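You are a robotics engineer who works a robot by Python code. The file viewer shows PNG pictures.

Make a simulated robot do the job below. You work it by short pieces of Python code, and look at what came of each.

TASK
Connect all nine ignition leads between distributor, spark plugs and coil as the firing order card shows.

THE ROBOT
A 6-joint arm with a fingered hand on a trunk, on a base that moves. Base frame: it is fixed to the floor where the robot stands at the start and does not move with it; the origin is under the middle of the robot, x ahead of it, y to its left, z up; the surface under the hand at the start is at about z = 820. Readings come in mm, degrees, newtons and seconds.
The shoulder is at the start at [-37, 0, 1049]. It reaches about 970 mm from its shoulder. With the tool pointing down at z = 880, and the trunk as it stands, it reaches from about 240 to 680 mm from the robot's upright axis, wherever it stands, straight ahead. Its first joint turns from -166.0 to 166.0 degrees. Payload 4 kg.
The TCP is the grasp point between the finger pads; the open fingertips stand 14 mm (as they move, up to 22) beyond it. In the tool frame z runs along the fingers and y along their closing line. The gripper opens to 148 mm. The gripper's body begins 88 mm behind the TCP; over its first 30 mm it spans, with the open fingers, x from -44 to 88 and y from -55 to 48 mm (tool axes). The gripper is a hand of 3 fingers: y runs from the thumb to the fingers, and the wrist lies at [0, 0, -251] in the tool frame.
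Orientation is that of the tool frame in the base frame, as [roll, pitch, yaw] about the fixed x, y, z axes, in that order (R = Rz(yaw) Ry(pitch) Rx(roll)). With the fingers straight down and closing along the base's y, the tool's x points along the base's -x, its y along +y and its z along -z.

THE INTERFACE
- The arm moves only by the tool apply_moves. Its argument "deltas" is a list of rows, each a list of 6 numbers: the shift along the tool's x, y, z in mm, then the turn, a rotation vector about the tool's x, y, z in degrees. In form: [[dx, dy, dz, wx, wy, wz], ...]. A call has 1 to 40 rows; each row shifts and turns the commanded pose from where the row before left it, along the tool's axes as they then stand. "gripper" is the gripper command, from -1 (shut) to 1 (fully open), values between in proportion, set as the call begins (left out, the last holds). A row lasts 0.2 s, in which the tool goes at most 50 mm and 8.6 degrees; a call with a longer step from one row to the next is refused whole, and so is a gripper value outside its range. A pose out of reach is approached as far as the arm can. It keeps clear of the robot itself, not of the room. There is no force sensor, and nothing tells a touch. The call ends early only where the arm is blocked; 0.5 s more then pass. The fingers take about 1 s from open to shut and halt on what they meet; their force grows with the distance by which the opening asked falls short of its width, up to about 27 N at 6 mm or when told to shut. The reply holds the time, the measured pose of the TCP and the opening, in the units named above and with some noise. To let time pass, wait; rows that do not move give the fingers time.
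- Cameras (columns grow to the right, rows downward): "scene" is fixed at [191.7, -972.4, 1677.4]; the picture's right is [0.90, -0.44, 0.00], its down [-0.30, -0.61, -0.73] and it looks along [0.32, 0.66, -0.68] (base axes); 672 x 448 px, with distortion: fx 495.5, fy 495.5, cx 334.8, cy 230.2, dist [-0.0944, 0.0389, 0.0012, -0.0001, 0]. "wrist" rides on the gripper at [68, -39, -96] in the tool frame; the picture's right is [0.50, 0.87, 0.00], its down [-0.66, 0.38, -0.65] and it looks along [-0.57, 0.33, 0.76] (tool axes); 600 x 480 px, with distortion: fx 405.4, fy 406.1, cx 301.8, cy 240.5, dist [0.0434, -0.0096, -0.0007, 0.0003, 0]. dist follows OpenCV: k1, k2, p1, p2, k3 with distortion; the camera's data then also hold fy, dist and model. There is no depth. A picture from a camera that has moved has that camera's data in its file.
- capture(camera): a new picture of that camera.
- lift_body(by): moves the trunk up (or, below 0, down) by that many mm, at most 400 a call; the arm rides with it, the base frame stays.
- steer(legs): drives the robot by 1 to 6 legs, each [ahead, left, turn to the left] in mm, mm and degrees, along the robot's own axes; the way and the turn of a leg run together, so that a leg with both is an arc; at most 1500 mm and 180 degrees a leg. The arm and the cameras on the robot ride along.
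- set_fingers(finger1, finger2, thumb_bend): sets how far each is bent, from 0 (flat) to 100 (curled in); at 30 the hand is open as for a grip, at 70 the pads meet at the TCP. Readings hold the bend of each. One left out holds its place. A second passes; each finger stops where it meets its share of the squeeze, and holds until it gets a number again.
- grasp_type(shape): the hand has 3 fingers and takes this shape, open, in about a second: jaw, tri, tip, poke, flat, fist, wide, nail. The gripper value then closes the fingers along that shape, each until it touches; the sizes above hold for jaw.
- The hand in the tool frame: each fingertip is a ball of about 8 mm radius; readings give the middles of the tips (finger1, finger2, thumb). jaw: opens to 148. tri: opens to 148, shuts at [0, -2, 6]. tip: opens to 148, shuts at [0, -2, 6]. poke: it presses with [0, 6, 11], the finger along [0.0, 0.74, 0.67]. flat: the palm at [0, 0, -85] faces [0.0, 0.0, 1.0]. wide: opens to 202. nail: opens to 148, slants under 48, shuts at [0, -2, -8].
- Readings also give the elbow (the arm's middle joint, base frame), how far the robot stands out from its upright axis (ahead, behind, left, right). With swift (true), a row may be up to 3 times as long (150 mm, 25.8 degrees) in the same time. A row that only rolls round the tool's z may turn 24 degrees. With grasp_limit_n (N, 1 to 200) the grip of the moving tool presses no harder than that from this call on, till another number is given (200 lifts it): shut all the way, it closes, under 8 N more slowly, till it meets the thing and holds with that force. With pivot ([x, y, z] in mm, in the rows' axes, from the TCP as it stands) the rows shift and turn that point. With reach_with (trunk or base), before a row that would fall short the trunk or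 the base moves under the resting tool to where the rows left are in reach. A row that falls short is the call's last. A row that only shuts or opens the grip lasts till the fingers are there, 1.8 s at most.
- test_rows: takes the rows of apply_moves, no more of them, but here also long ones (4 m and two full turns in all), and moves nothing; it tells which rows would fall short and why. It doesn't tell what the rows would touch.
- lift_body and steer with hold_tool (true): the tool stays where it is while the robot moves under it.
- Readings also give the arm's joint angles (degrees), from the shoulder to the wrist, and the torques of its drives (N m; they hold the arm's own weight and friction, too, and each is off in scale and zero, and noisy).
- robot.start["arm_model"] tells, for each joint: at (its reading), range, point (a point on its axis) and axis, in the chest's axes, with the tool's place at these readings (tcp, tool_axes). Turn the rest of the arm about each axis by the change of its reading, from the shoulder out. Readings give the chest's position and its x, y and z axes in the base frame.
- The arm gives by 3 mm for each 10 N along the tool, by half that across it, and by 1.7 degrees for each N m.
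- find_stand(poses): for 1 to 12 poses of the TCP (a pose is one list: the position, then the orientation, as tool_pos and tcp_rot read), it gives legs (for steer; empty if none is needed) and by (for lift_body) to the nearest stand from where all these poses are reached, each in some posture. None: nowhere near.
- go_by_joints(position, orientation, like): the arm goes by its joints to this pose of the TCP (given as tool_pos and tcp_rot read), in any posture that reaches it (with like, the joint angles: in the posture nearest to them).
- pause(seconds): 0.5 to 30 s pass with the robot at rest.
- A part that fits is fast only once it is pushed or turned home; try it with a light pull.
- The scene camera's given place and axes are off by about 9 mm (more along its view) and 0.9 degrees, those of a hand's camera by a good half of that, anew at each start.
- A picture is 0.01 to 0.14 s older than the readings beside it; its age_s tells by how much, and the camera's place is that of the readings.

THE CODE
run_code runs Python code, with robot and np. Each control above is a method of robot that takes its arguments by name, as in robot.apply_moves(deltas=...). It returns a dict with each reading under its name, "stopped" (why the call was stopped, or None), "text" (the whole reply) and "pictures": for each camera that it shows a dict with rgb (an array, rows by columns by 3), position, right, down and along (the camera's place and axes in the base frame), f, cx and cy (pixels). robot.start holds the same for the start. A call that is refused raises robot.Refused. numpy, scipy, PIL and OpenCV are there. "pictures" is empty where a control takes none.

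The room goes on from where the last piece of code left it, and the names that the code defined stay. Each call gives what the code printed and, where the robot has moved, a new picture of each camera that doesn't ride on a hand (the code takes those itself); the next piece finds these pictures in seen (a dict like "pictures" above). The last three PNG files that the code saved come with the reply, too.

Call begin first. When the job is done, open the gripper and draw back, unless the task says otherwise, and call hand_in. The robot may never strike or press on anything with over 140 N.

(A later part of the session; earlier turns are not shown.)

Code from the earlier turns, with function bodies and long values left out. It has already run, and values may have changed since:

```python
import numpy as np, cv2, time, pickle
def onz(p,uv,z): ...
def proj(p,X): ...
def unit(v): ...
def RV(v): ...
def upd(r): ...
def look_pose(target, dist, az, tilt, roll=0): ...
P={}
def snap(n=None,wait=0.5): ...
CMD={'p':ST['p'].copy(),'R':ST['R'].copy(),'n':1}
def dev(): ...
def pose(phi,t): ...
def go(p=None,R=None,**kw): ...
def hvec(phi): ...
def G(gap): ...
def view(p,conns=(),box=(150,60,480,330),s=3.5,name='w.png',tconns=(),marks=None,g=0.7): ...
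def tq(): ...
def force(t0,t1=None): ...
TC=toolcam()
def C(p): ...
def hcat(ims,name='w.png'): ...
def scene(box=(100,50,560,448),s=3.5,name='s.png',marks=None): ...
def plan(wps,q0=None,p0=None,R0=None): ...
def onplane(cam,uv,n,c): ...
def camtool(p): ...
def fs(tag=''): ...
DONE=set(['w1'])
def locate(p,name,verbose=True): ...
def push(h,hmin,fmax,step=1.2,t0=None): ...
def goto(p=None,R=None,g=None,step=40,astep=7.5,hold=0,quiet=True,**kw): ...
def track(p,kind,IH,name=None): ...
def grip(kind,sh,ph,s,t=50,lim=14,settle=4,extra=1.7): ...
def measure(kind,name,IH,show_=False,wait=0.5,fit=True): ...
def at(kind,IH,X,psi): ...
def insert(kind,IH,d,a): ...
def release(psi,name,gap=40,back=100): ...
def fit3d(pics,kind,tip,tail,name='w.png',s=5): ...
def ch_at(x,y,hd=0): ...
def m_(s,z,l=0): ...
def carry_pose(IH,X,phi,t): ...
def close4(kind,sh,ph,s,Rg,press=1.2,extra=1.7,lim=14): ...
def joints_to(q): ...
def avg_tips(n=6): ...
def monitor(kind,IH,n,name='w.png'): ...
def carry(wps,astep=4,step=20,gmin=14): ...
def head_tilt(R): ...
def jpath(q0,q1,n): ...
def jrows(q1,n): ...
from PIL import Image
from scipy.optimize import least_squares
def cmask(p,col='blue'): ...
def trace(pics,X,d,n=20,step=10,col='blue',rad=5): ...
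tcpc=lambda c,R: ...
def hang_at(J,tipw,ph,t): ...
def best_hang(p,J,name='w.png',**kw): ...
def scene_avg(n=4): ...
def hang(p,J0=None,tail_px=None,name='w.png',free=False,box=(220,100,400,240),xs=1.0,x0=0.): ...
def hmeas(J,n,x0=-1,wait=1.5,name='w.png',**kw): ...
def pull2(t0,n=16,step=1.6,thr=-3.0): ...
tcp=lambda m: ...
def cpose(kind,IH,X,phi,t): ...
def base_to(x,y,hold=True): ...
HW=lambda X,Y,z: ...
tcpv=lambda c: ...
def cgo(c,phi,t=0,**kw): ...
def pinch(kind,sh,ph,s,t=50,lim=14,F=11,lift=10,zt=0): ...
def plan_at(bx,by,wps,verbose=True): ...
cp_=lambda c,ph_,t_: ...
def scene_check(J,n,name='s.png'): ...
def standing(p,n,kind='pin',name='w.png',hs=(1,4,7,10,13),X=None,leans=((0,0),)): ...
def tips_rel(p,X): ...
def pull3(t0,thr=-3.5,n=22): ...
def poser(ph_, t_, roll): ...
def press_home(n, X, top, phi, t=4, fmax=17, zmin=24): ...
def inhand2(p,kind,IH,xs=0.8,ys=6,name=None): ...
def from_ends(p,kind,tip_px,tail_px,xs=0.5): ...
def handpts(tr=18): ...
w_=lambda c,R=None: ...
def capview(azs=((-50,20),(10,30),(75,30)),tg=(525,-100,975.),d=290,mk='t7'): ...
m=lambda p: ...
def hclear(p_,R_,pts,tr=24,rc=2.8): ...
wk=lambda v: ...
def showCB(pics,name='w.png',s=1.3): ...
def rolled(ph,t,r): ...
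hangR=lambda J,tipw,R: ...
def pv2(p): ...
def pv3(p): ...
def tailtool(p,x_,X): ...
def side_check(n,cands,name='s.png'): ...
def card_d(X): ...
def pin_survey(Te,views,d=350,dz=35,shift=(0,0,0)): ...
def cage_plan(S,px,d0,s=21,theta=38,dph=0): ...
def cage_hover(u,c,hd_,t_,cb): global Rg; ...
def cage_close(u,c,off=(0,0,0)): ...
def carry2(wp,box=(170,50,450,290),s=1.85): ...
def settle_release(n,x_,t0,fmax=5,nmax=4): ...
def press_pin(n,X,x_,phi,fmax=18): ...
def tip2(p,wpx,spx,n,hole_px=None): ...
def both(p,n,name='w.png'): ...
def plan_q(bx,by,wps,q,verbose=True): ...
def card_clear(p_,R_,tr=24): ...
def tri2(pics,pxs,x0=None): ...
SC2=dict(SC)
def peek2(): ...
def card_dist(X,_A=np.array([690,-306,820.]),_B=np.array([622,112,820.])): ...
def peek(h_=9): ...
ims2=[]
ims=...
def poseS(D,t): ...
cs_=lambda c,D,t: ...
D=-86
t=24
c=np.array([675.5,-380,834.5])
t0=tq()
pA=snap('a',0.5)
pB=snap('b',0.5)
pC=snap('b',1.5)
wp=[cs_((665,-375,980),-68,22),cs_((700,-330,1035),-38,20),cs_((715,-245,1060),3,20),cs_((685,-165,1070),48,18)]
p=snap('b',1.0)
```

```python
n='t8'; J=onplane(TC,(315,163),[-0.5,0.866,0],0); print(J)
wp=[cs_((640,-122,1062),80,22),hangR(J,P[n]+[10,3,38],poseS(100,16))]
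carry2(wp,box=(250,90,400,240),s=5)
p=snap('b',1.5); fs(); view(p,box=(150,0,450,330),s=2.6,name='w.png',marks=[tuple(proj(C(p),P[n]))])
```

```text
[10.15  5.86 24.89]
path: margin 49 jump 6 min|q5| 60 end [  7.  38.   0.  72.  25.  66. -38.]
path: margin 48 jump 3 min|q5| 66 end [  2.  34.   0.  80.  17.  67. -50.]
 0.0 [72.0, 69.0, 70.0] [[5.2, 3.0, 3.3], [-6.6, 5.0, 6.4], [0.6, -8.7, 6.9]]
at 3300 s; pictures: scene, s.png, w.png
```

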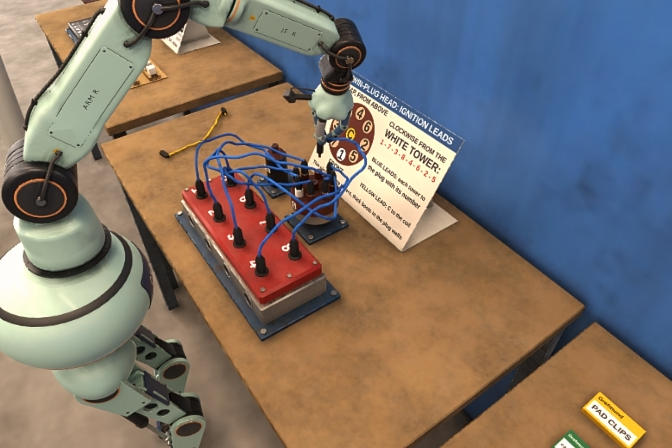

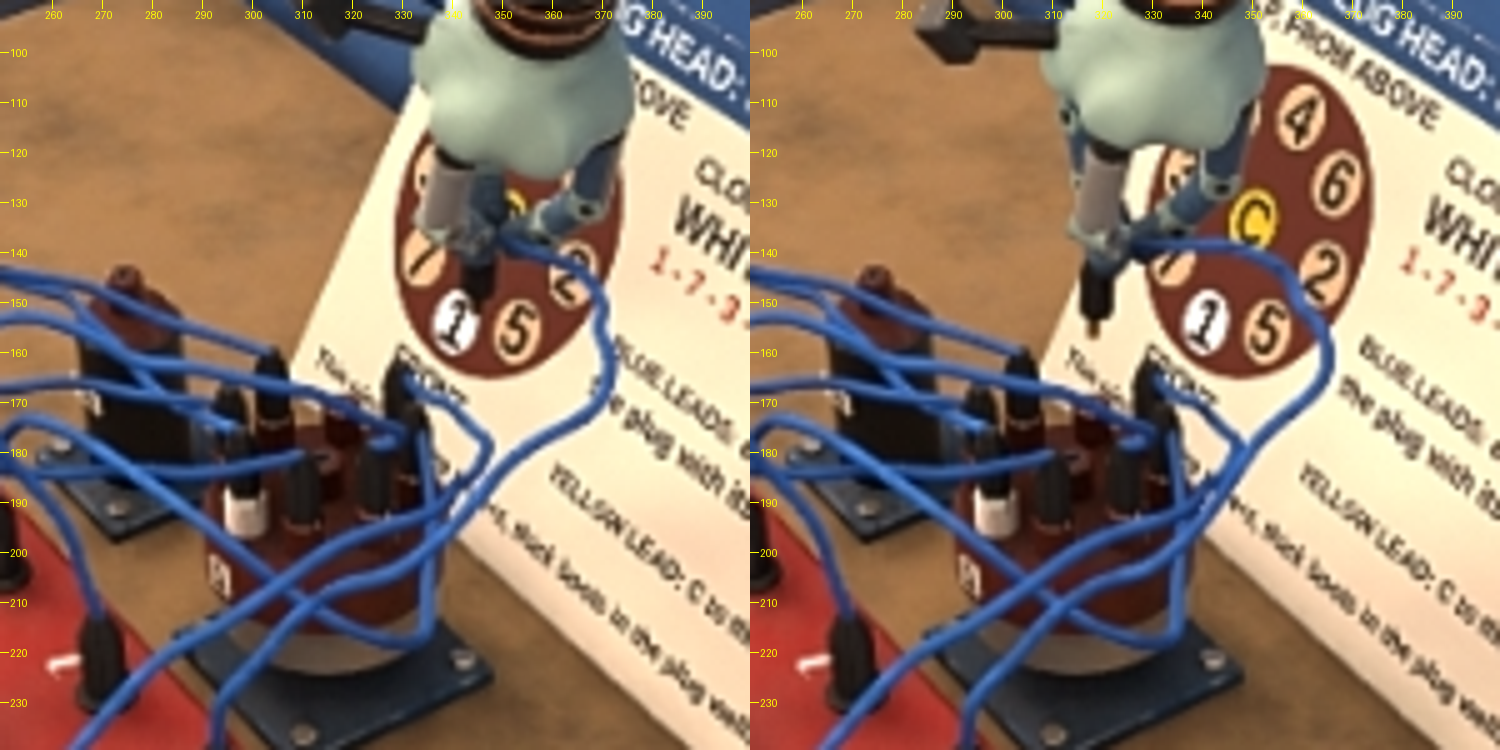

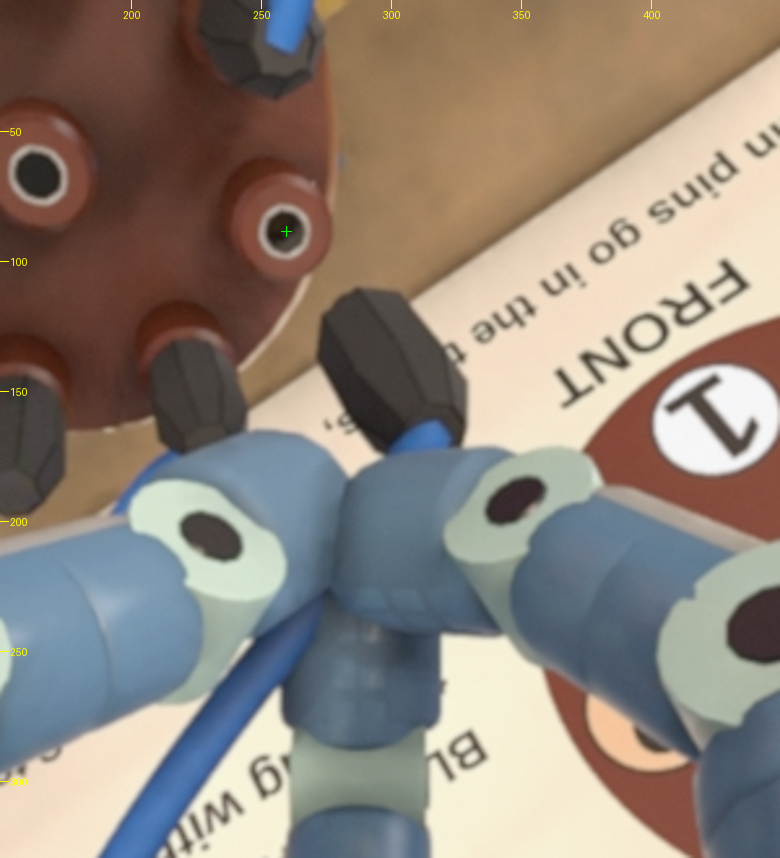

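```python
cam,t_,R_=camtool(p)
r=least_squares(lambda Y:np.r_[proj(cam,Y)-[314,167],(proj(SC2,Y-[0,0,48.6])-[318.3,156.0])*2.5],t_+R_@J); J=R_.T@(r.x-t_); print(r.fun,J,np.linalg.norm(J-[0,0,6]))
rolledS=lambda D,t,r:RV(hvec(D)*-r)@poseS(D,t)
R=rolledS(102,10,8)
go(*hangR(J,P[n]+[0,0,15],R),step=3,astep=2); upd(robot.pause(seconds=3))
p=snap('hang',0.5); both(p,n); fs(); scene_check(J,n)
```

```text
[-0.25 -0.58  1.63 -1.14] [13.69  2.9  15.1 ] 16.690828263939995
 0.0 [72.0, 69.0, 70.0] [[4.2, 3.2, 1.8], [-6.6, 5.0, 6.4], [0.6, -8.7, 6.9]]
at 3310 s; pictures: scene, w.png, s.png
```

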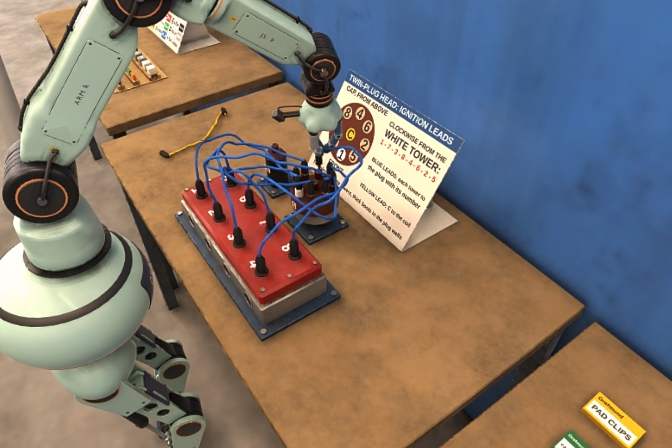

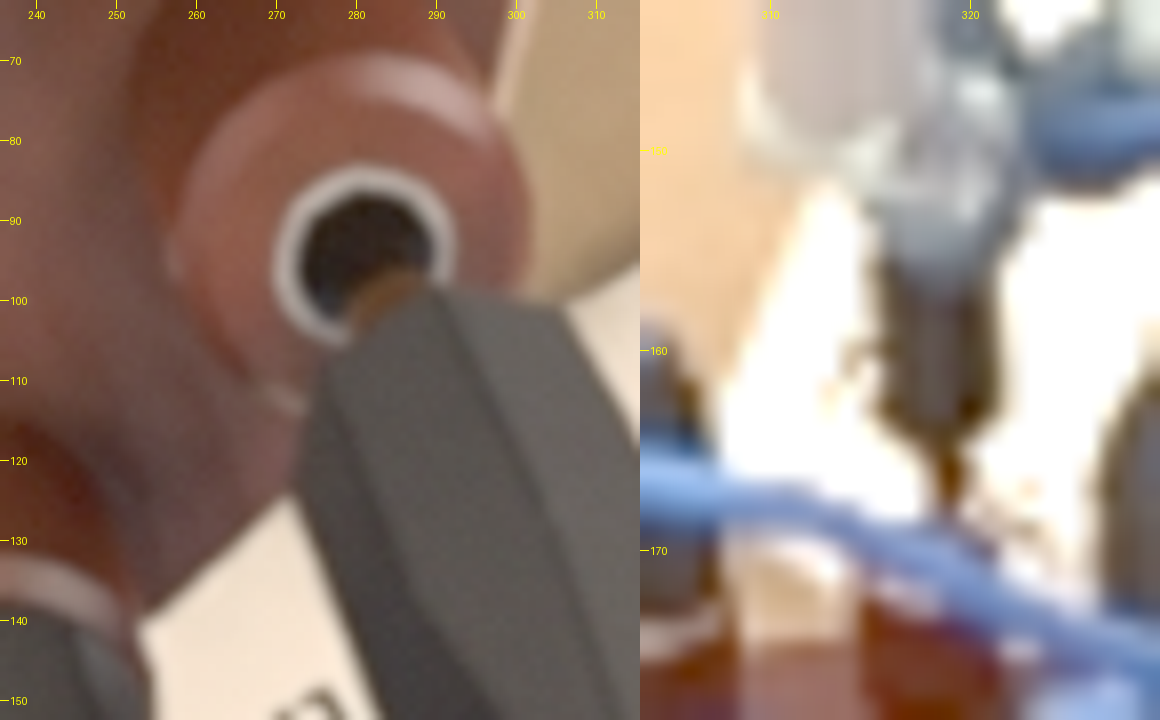

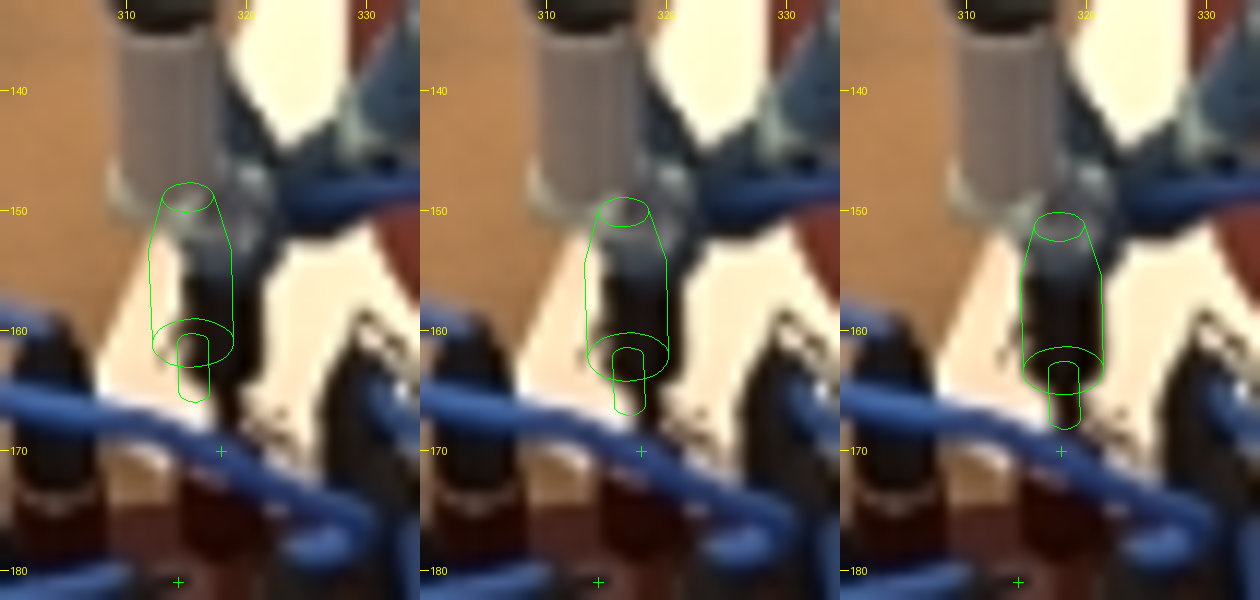

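```python
J,d=tip2(p,np.array([286.0,103.0]),np.array([318.7,167.6]),n,hole_px=proj(SC2,P[n]))
goto(CMD['p']+d+[0,0,4],step=1.5); upd(robot.pause(seconds=2.5))
h,t0=push(4,-8,4,step=1.0)
X=locate(snap('a',0.5),n,False); X=P[n].copy() if X is None else X
def peek(h_=9,dx=(-40,70)):
    p=snap('b',0.5); c0=proj(C(p),X); ims.append(view(p,[('pin',X+[0,0,h_],np.array([0,0,-1.]))],box=(round(c0[0])+dx[0],round(c0[1])-30,round(c0[0])+dx[1],round(c0[1])+108),s=4,name=None,g=0.6))
    side_check(n,[np.array([h_,0,0])]); ims2.append(Image.open('s.png').copy().crop((420,0,840,552))); print(force(t0).round(1)); return p
ims=[];ims2=[]; p=peek(8); fs(); hcat(ims+ims2,'s.png')
```

```text
tip-socket [1.31 0.5  6.03] res [ 0.2  0.4 -1.   0.7] J [10.83  5.86 21.53]
1.6:(-0,-0,1.1) 0.6:(-0,0,1.5) -0.4:(-0,-0,1.3) -1.4:(0,-0,1.8) -2.4:(-0,-0,2.5) -3.4:(0,0,2.8) -4.4:(-0,0,3.6) -5.4:(-0,0,4.1)
[-0.  -0.   3.8]
 0.0 [72.0, 69.0, 70.0] [[4.3, 4.4, 1.5], [-6.5, 4.9, 6.9], [0.2, -7.8, 5.4]]
at 3321 s; pictures: scene, s.png
```

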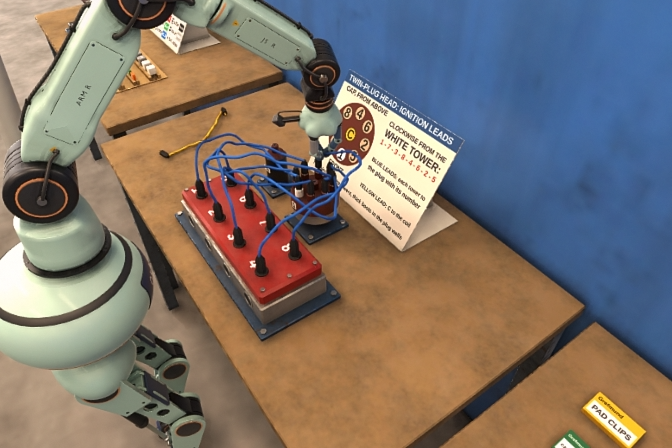

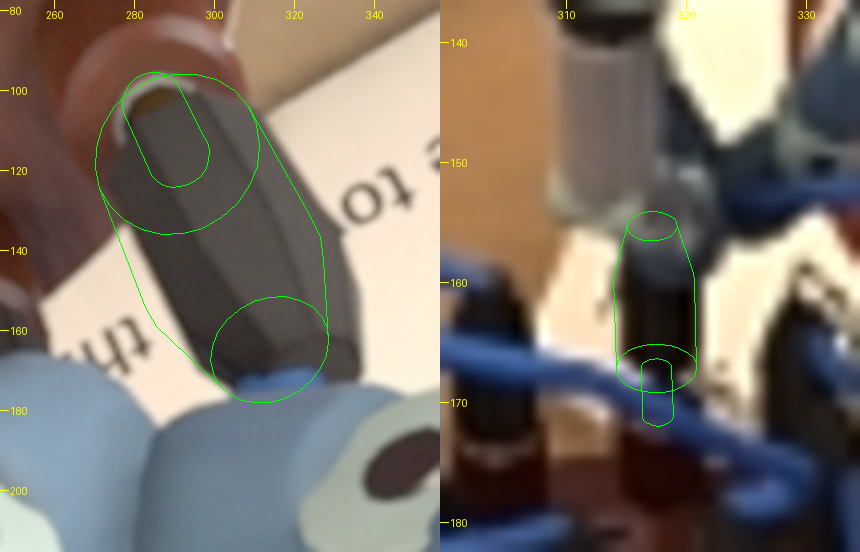

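```python
ims=[];ims2=[]
for k in range(2):
    goto(CMD['p']+[-0.8,-1.3,-1.4],step=1.5); print(force(t0).round(1),end=' ')
p=peek(8)
for k in range(2):
    goto(CMD['p']+[0,-0.7,-1.4],step=1.5); F=force(t0); print(F.round(1),end=' ')
    if F[2]>8: break
p=peek(8); fs(); hcat(ims+ims2,'s.png')
tips=p['tips']; cam,t_,R_=camtool(p)
for nm,x in zip(('f1','f2','th'),tips): print(nm,(t_+R_@x-X).round(1))
print(P['t4']-P[n],P['t3']-P[n])
```

```text
[0.  0.4 3.8] [0.  0.  4.6] [ 0.  -0.2  4.8]
[-0.3  0.   5.8] [-0.3 -0.3  6.1] [0.1 0.2 5.4]
 0.0 [72.0, 69.0, 70.0] [[4.3, 4.4, 1.5], [-6.5, 4.9, 6.9], [0.2, -7.8, 5.4]]
f1 [  0.9 -14.   56.9]
f2 [  9.1 -20.3  50.9]
th [ -4.8 -24.2  50.2]
[ 17.61 -28.43   0.  ] [-32.56   7.65   0.  ]
at 3325 s; pictures: scene, s.png
```

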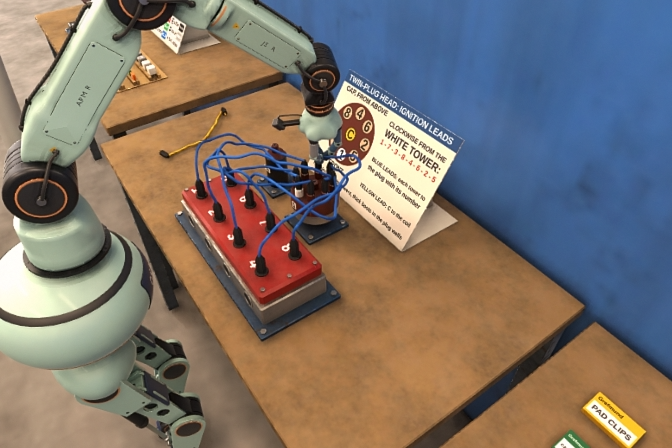

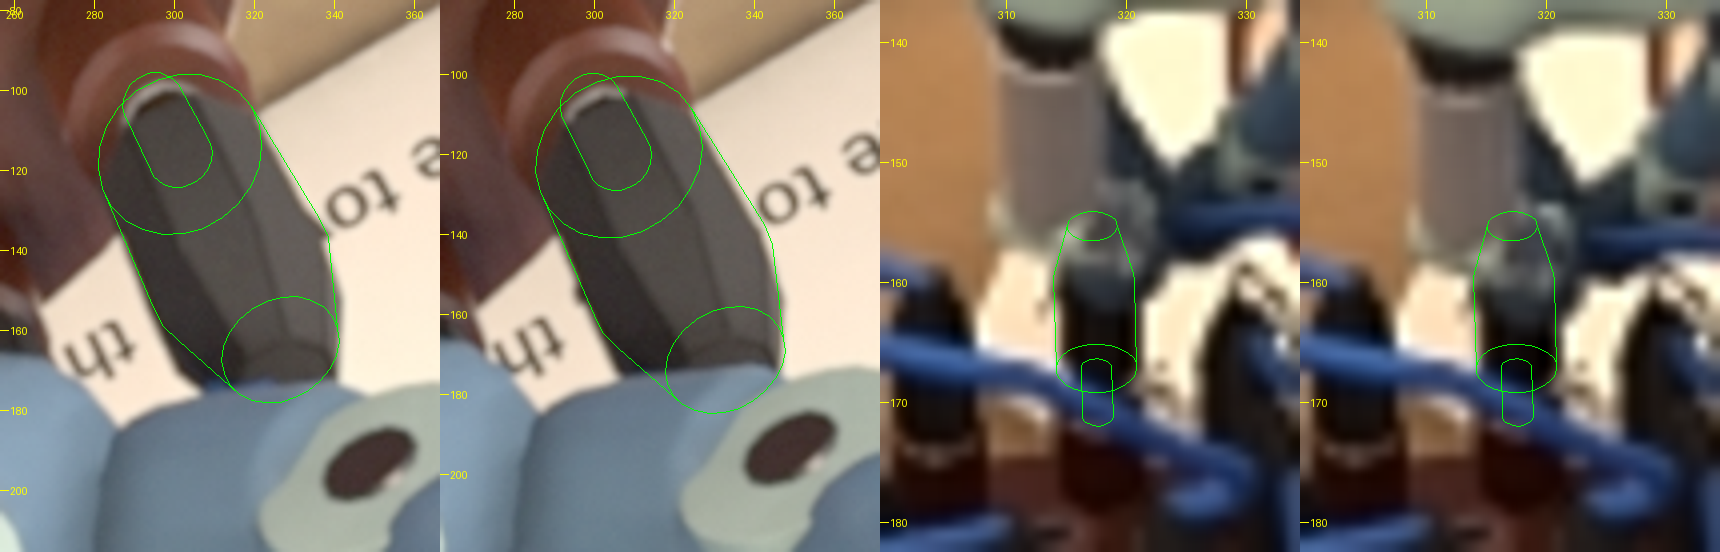

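```python
ims=[];ims2=[]
for k in range(3):
    goto(CMD['p']+[-0.3,0.1,-1.3],step=1.5); F=force(t0); print(F.round(1),end=' ')
p=peek(8)
pv=np.array([0,0,6.]); cg=CMD['p']+CMD['R']@pv; ax=unit(np.cross([0,0,1.],hvec(95)))
R=RV(ax*9)@CMD['R']; cg=cg+[0,0.5,0]; goto(cg-R@pv,R,step=2,astep=1.2); p=peek(8)
fs(); hcat(ims+ims2,'s.png')
tips=p['tips']; cam,t_,R_=camtool(p)
for nm,x in zip(('f1','f2','th'),tips): print(nm,(t_+R_@x-X).round(1))
```

```text
[-0.  -0.1  6. ] [-0.3 -0.3  6.7] [-0.4  0.1  5.5] [-0.   0.2  5. ]
[-0.5  1.1  6.6]
 0.0 [72.0, 69.0, 70.0] [[4.3, 4.4, 1.5], [-6.5, 4.9, 6.9], [0.2, -7.8, 5.4]]
f1 [ -0.4 -12.6  53.5]
f2 [  8.  -19.8  48.6]
th [ -5.9 -23.7  48.4]
at 3329 s; pictures: scene, s.png
```

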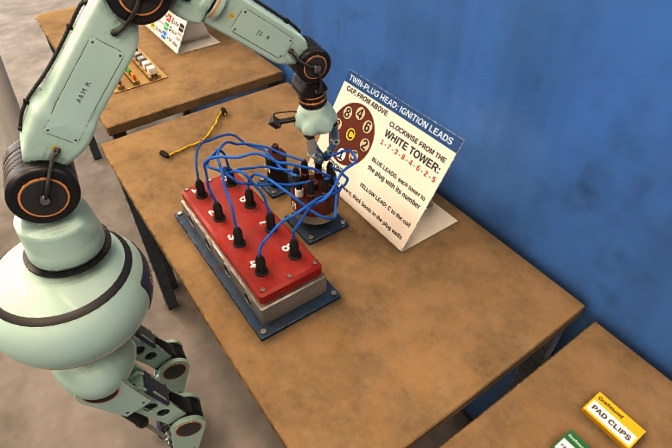

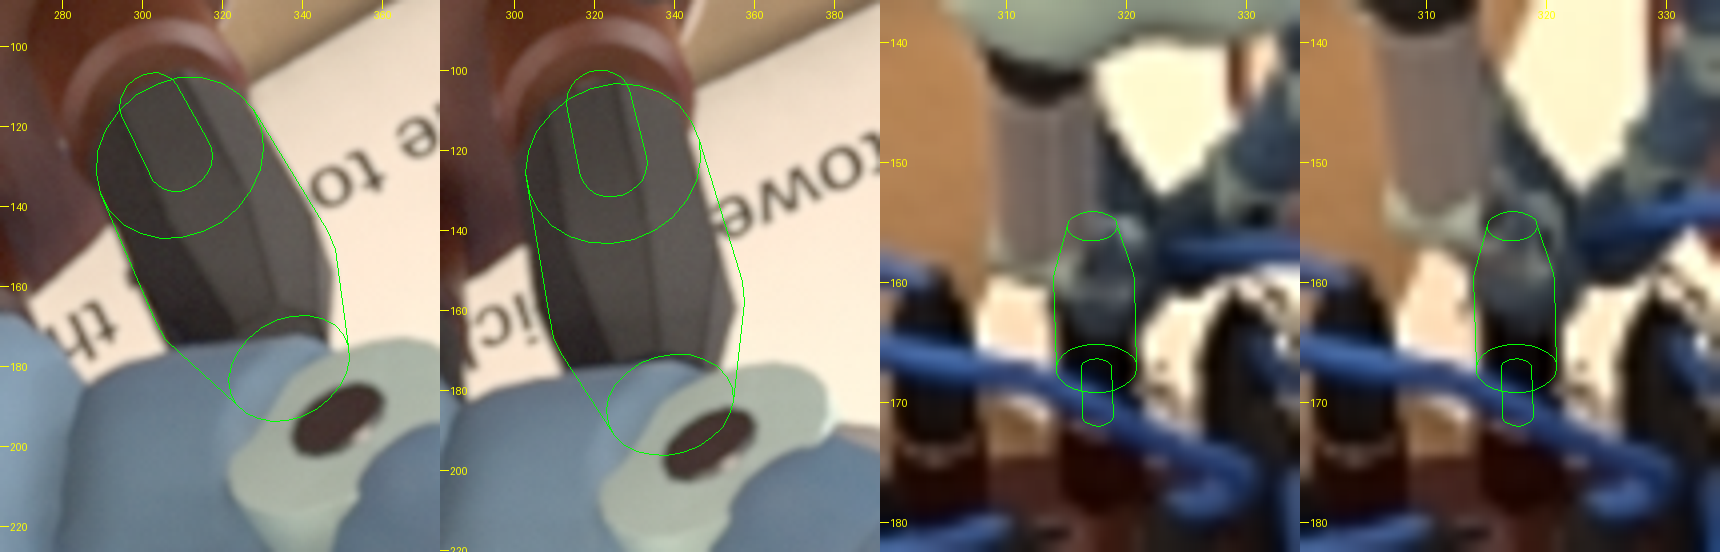

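```python
for k in range(2):
    goto(CMD['p']+[0,0.5,-1.3],step=1.5); print(force(t0).round(1),end=' ')
goto(CMD['p']+[0,0,4],step=2); goto(g=G(24),hold=4,grasp_limit_n=200); goto(CMD['p']+[0,0,10],step=3)
Hh=222
go(X+np.array([0,0,75])-pose(Hh,3)@np.array([0,0,6.]),pose(Hh,3),step=4,astep=2); pC=snap('a',0.8)
x_,X=standing(pC,n,hs=(1,3,6,9)); s=scene((220,120,400,290),5,'s.png')
```

```text
[-0.2  0.3  6.4] [-0.6  0.   7.2] standing: shoulder 5.9 above, lean (x,y) -2.5 2.6 deg score 84 | others [(84, 5.9, -2.0, 3.0), (84, 5.9, -3.0, 3.0), (84, 5.9, -2.0, 3.0)]
at 3337 s; pictures: scene, w.png, s.png
```

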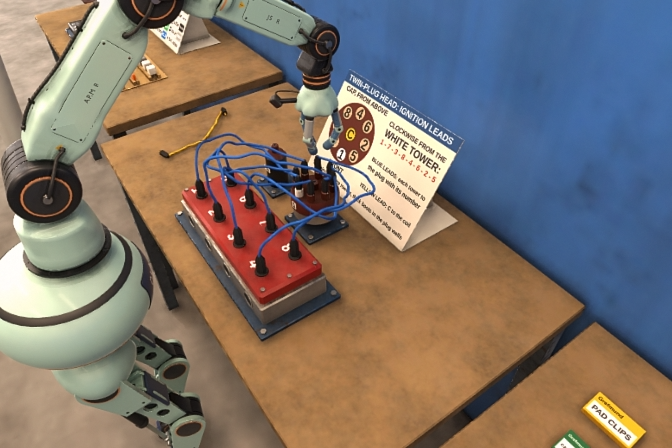

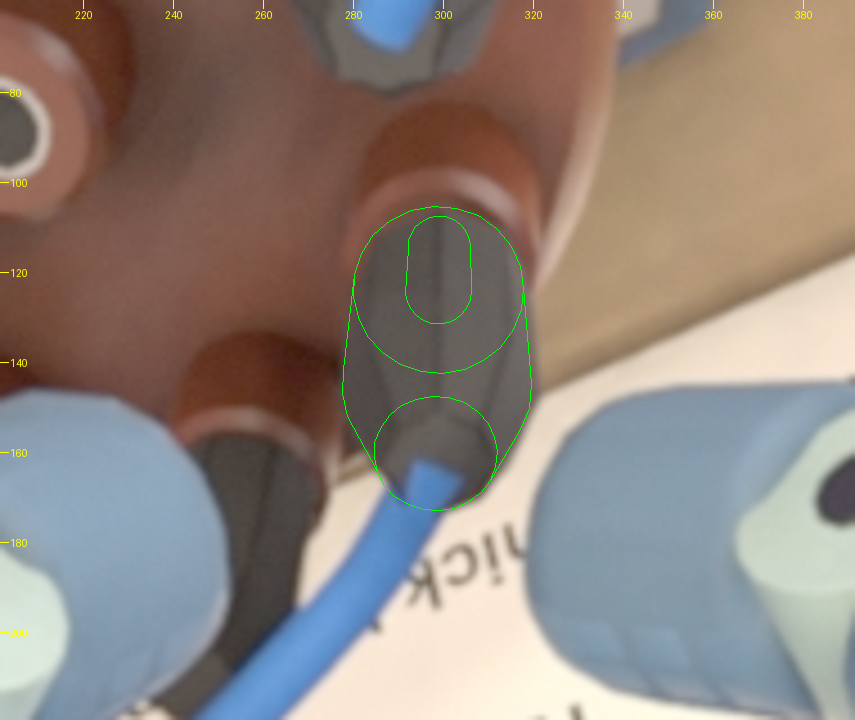

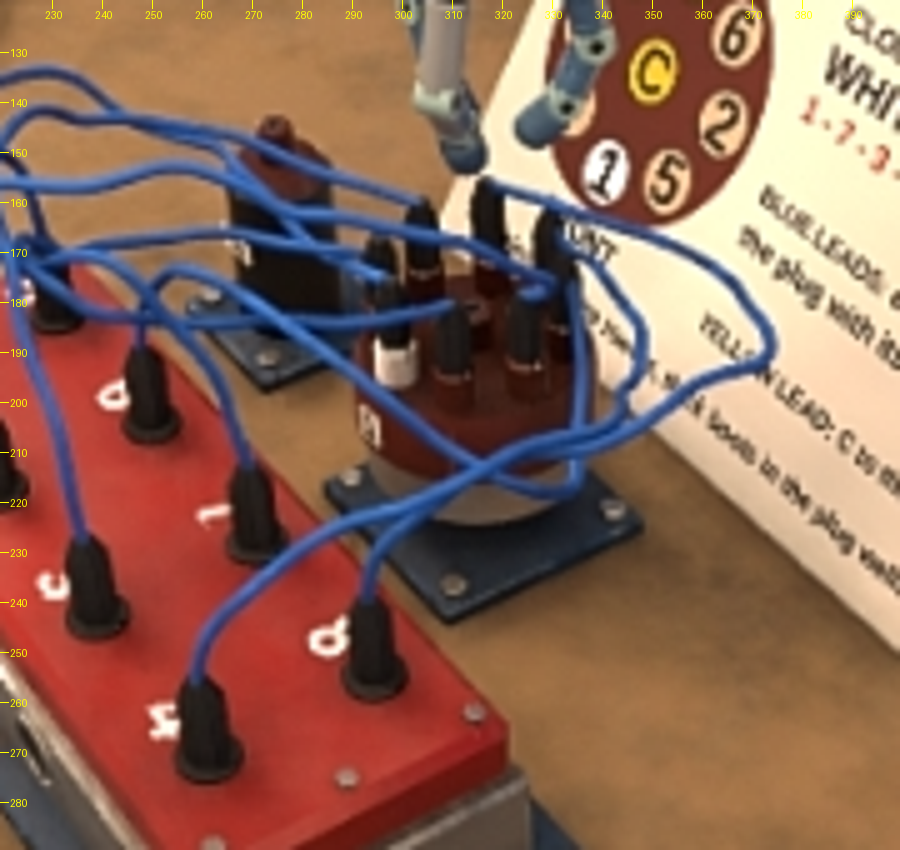

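```python
x_,X=press_pin(n,X,x_,245)
side_check(n,[x_])
```

```text
51.8:(0,-1,5.0)
50.2:(-1,0,7.0) 49.0:(-0,1,6.9) 47.8:(-1,1,9.2) 46.6:(-1,1,10.7) 45.4:(-0,1,11.5) 44.2:(-1,1,8.8) 43.0:(-1,1,9.2) 41.8:(-2,1,12.5) 40.6:(-1,0,12.0) 39.4:(-1,0,15.6) 38.2:(-1,0,18.0)
tips end 43.1
standing: shoulder 1.6 above, lean (x,y) -2.4 0.1 deg score 92 | others [(92, 1.6, -2.0, 0.0), (91, 1.6, -2.0, 0.0)]
at 3352 s; pictures: scene, w.png, s.png
```

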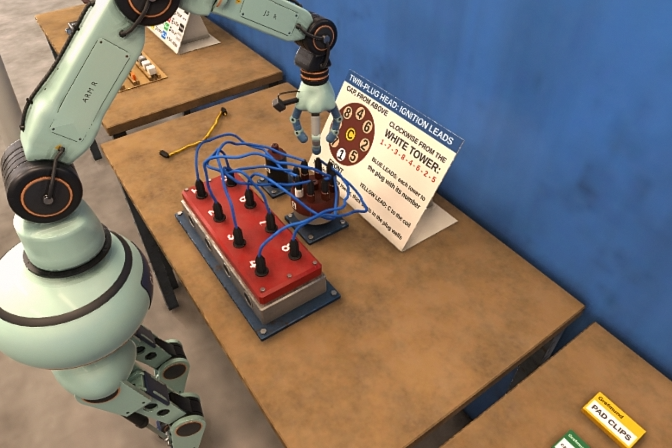

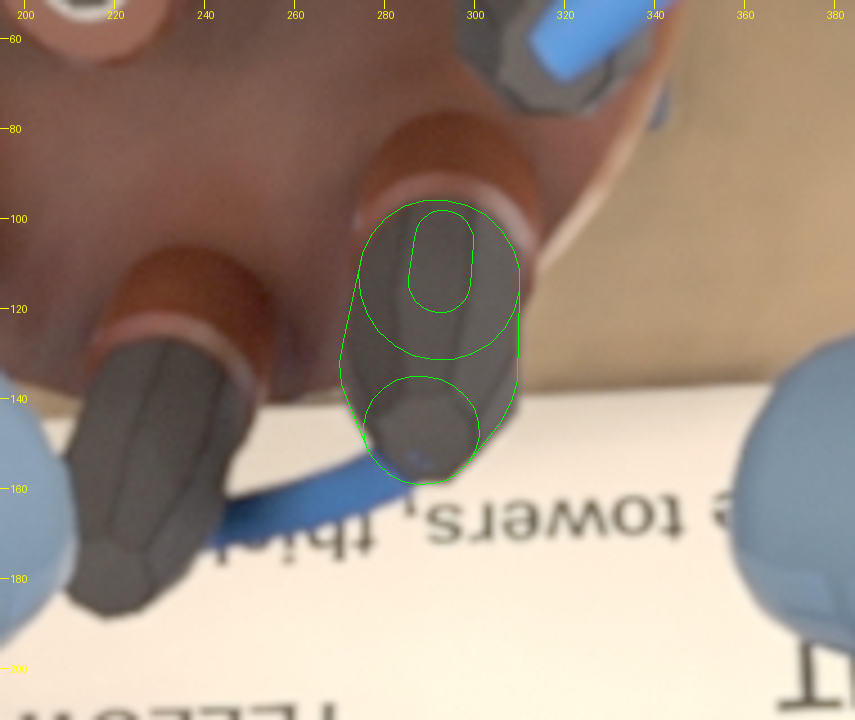

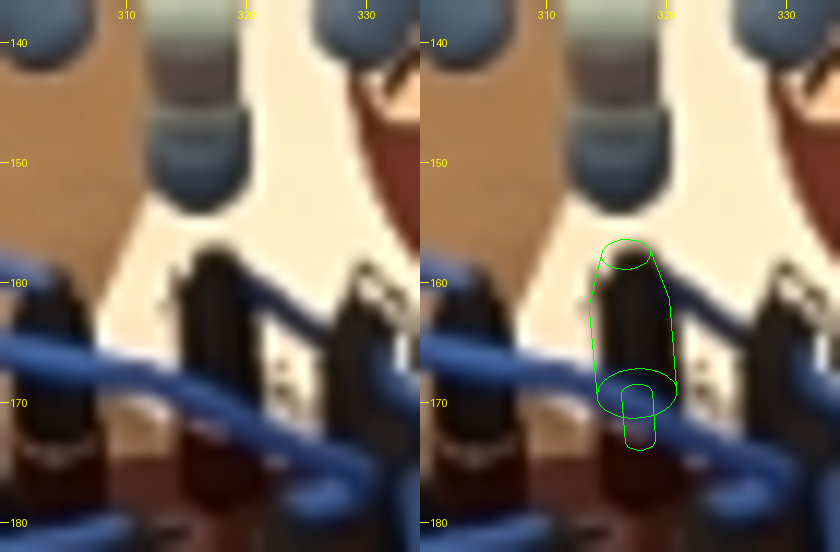

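```python
DONE.add('t8')
go(CMD['p']+[0,0,120],step=15,g=G(120))
tg=np.array([525,-45,975.])
W=[look_pose(tg,340,az,t_) for az,t_ in [(360,22),(280,25),(200,18)]]
print([round(card_clear(*w,tr=68)) for w in W],[w[0] for w in W]); ok,q=plan(W)
if ok:
    S2=[]
    for w in W: go(*w,astep=6,step=25); S2.append(snap('sv',0.6))
    hcat([view(s_,box=(110,60,490,440),s=1.7,name=None,marks=[tuple(proj(C(s_),P[k])) for k in ('tC','coil')]) for s_ in S2],'w.png')
s=scene((130,80,400,290),4,'s.png')
```

```text
[262, 218, 181] [array([ 440.84,  -45.16, 1174.08]), array([ 508.44,   48.  , 1169.4 ]), array([ 590.79,  -20.88, 1179.46])]
path: margin 27 jump 3 min|q5| 80 end [-12.  18.   0.  88.   3.  88. -49.]
path: margin 27 jump 5 min|q5| 69 end [-15.  19.   0.  87.  16.  69.  29.]
path: margin 47 jump 6 min|q5| 45 end [-11.  14.   0.  94.   4.  45. 108.]
at 3363 s; pictures: scene, w.png, s.png
```

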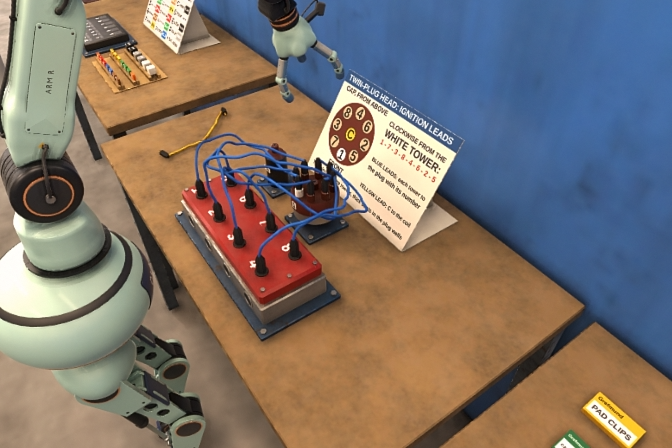

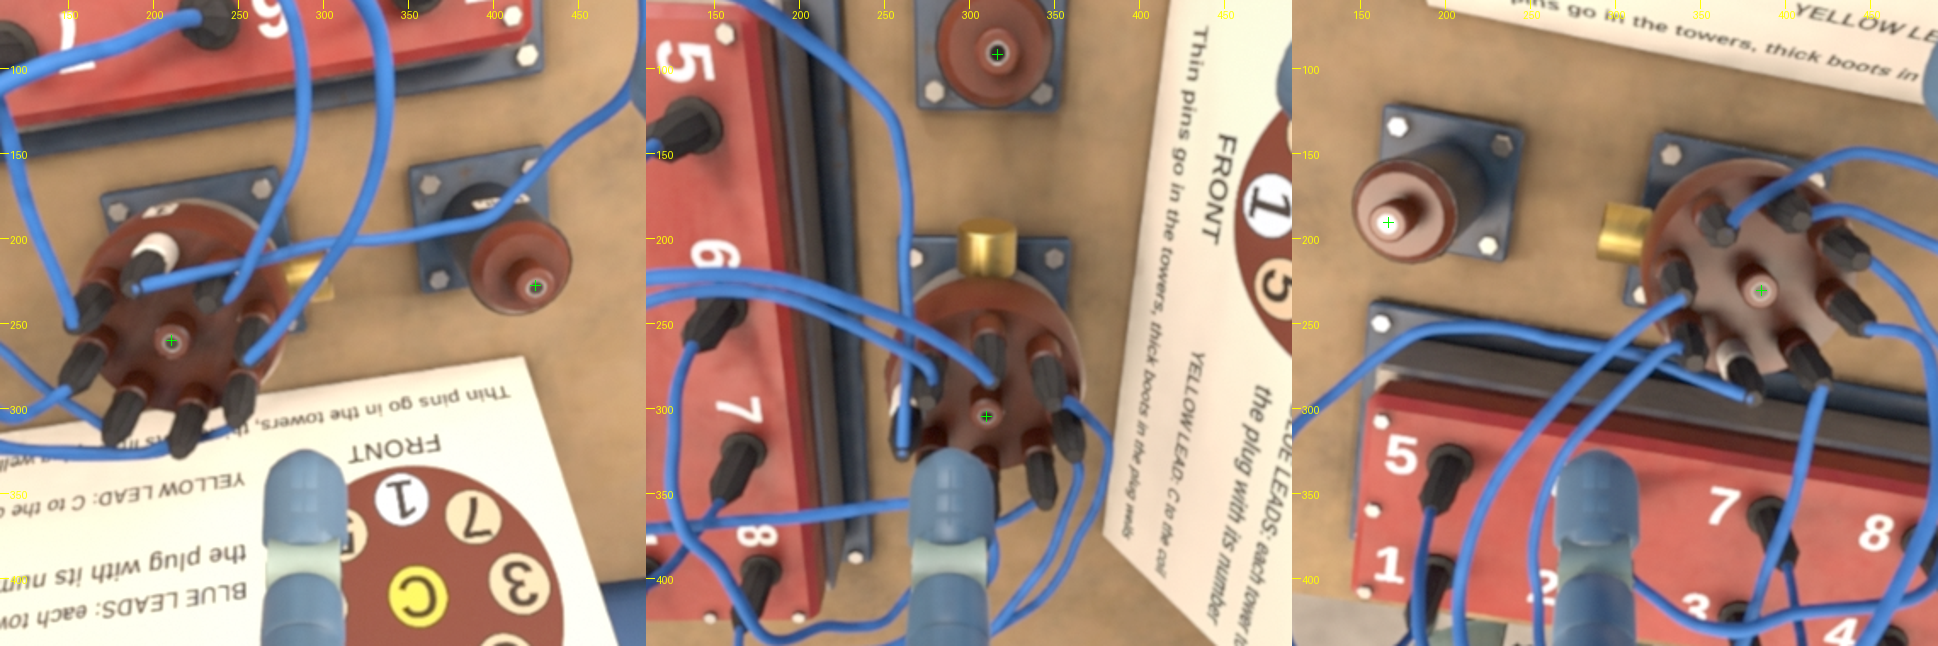

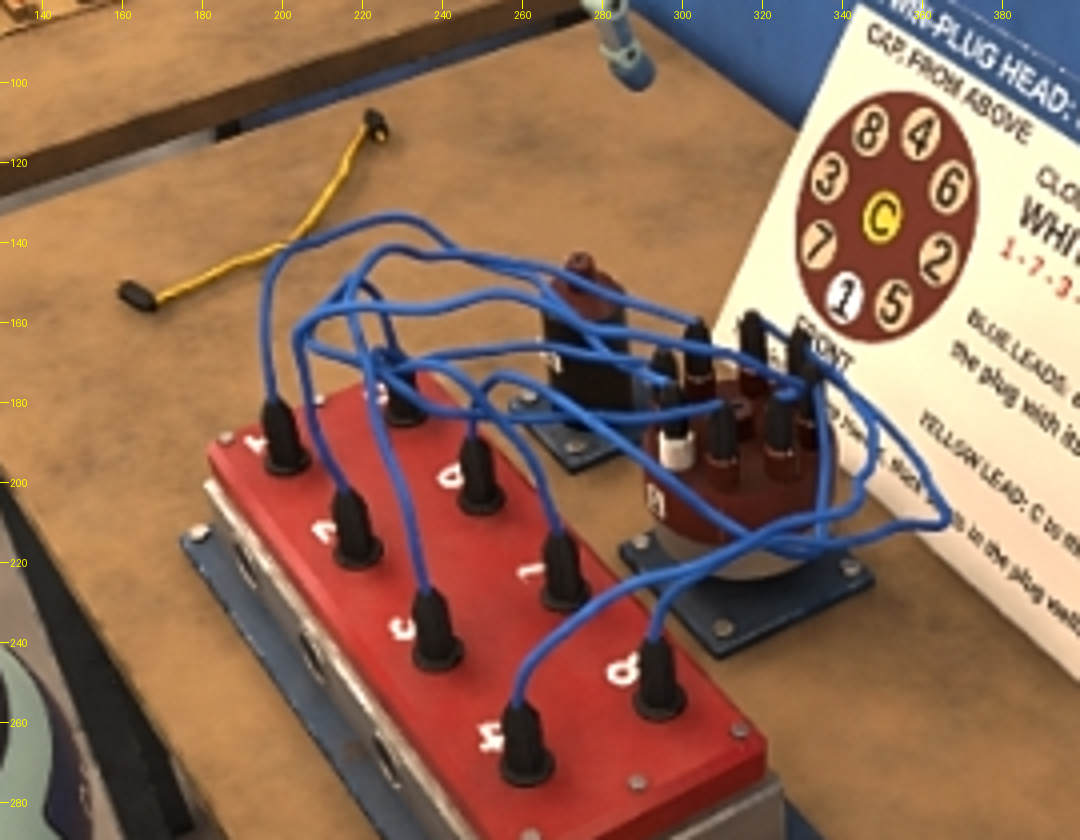

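```python
go(np.array([470,-20,1260.]),pose(150,5),astep=6,step=25)
base_to(-25,200,hold=False)
tg=np.array([380,400,825.])
w=look_pose(tg,400,290,8); print(w[0]); go(*w,astep=6,step=25); p=snap('lk',0.6); view(p,box=(0,0,600,480),s=2,name='w.png')
```

```text
base [-20.9, 202.7, 0.0] None gap 118.8
[ 365.53  439.27 1097.94]
at 3373 s; pictures: scene, w.png
```

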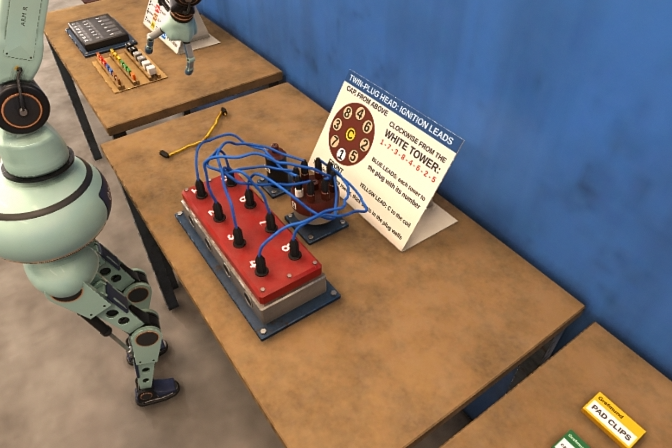

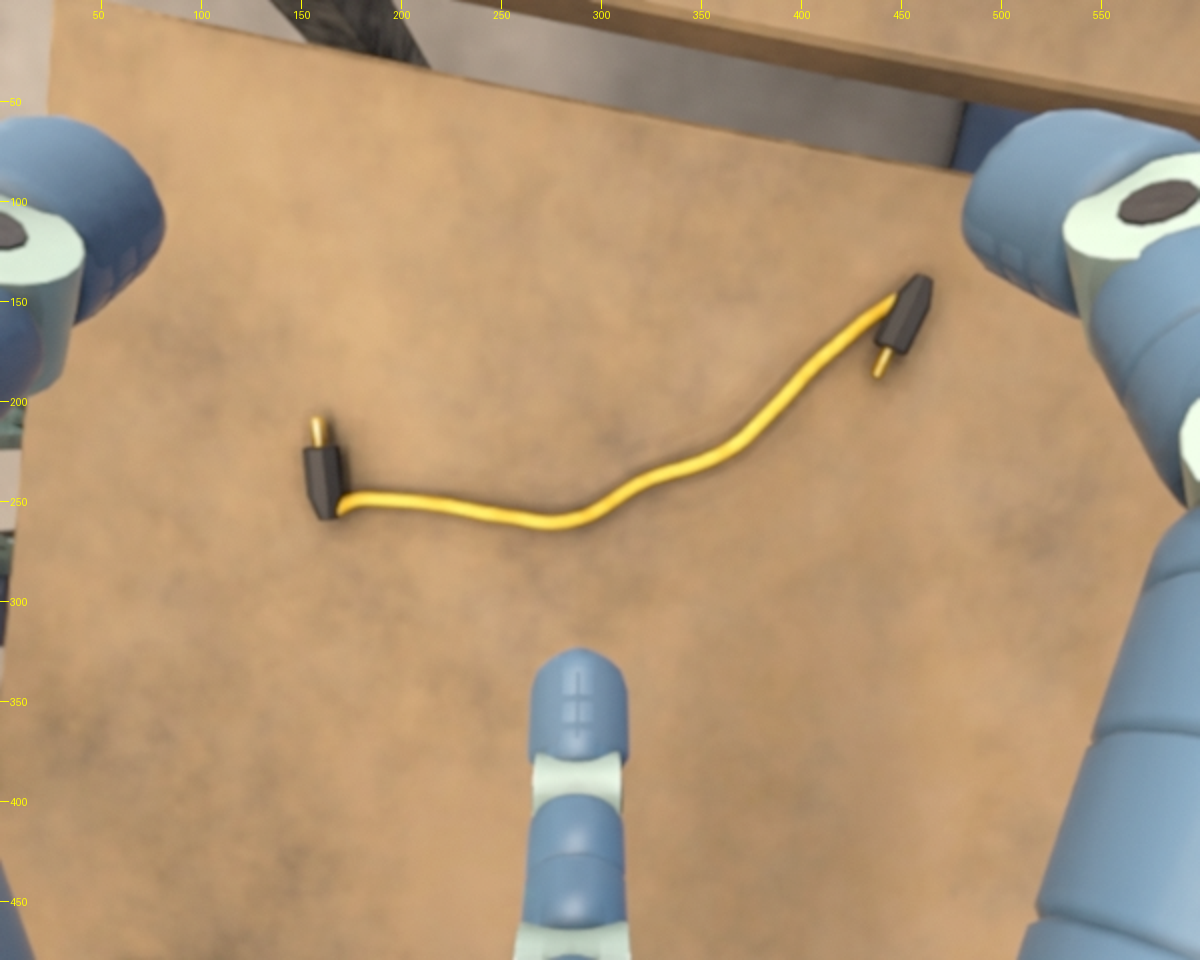

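```python
cam=C(p); TA=onz(cam,(163,257),828); GA=onz(cam,(159,208),828); TB=onz(cam,(461,138),828); GB=onz(cam,(437,188),828); print(TA,GA,TB,GB)
Te=TA
W=[look_pose(Te+[20,15,0],260,az,t_) for az,t_ in [(300,35),(230,30),(170,25)]]
ok,q=plan(W)
if ok: S=pin_survey(Te,[(300,35),(230,30),(170,25)],d=260,dz=0,shift=(20,15,0))
hcat([view(s_,box=(180,120,440,380),s=2.3,name=None) for s_ in S],'w.png')
```

```text
[263.91 337.02 828.  ] [246.59 381.29 828.  ] [492.83 538.17 828.  ] [489.74 488.31 828.  ]
path: margin 13 jump 8 min|q5| 22 end [-35.  20.   0. 134.   9.  22.  27.]
path: margin 13 jump 6 min|q5| 15 end [-27.  21.   0. 130.   8.  15.  89.]
path: margin -33 jump 12 min|q5| 10 end [-27.  18.   0. 135. -51.  15. 205.]
at 3373 s; pictures: w.png
```

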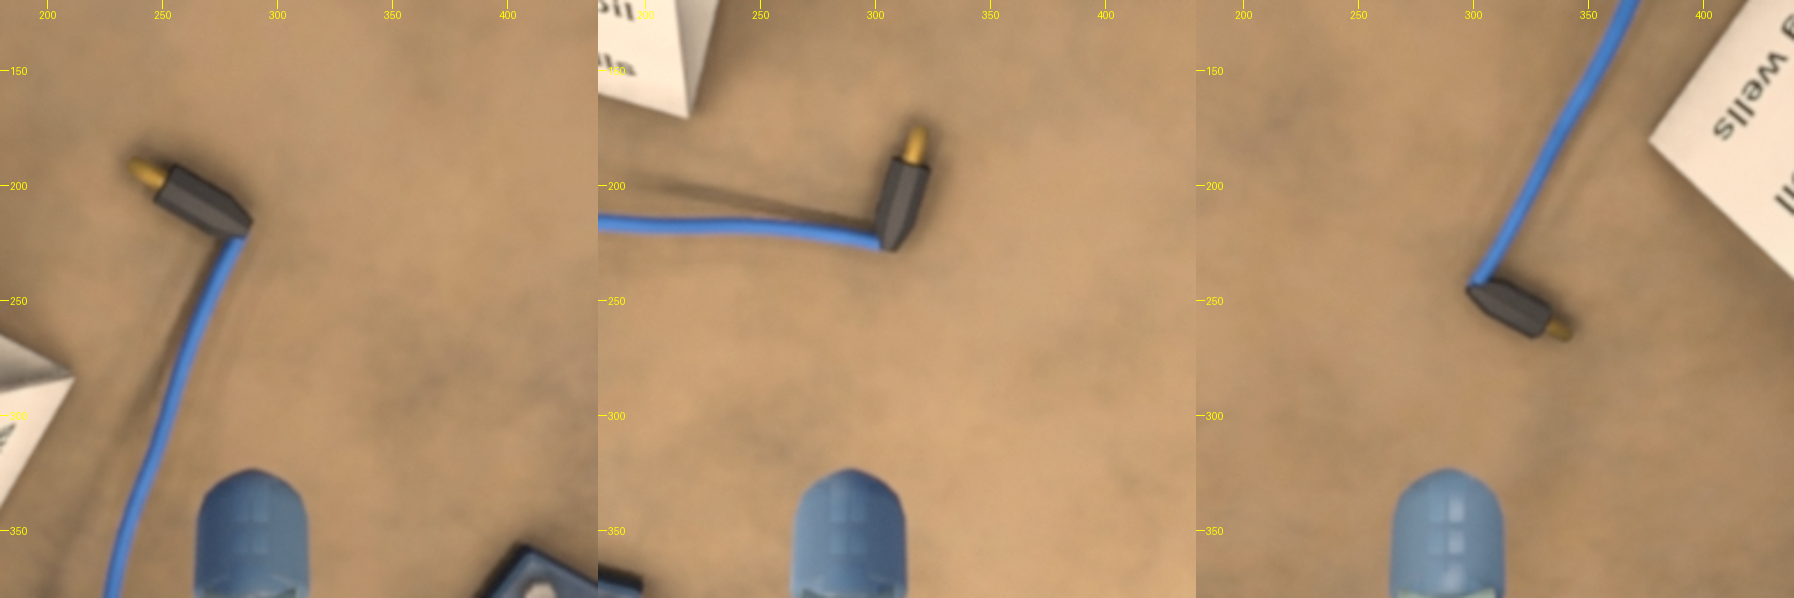

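```python
S=[p]
for az,t_ in [(320,40),(235,40)]:
    go(*look_pose(Te+[20,15,0],260,az,t_),astep=5,step=20); S.append(snap('sv',0.6))
hcat([view(s_,box=(170,110,450,390),s=3,name=None) for s_ in S[1:]],'w.png')
```

```text
at 3381 s; pictures: scene, w.png
```

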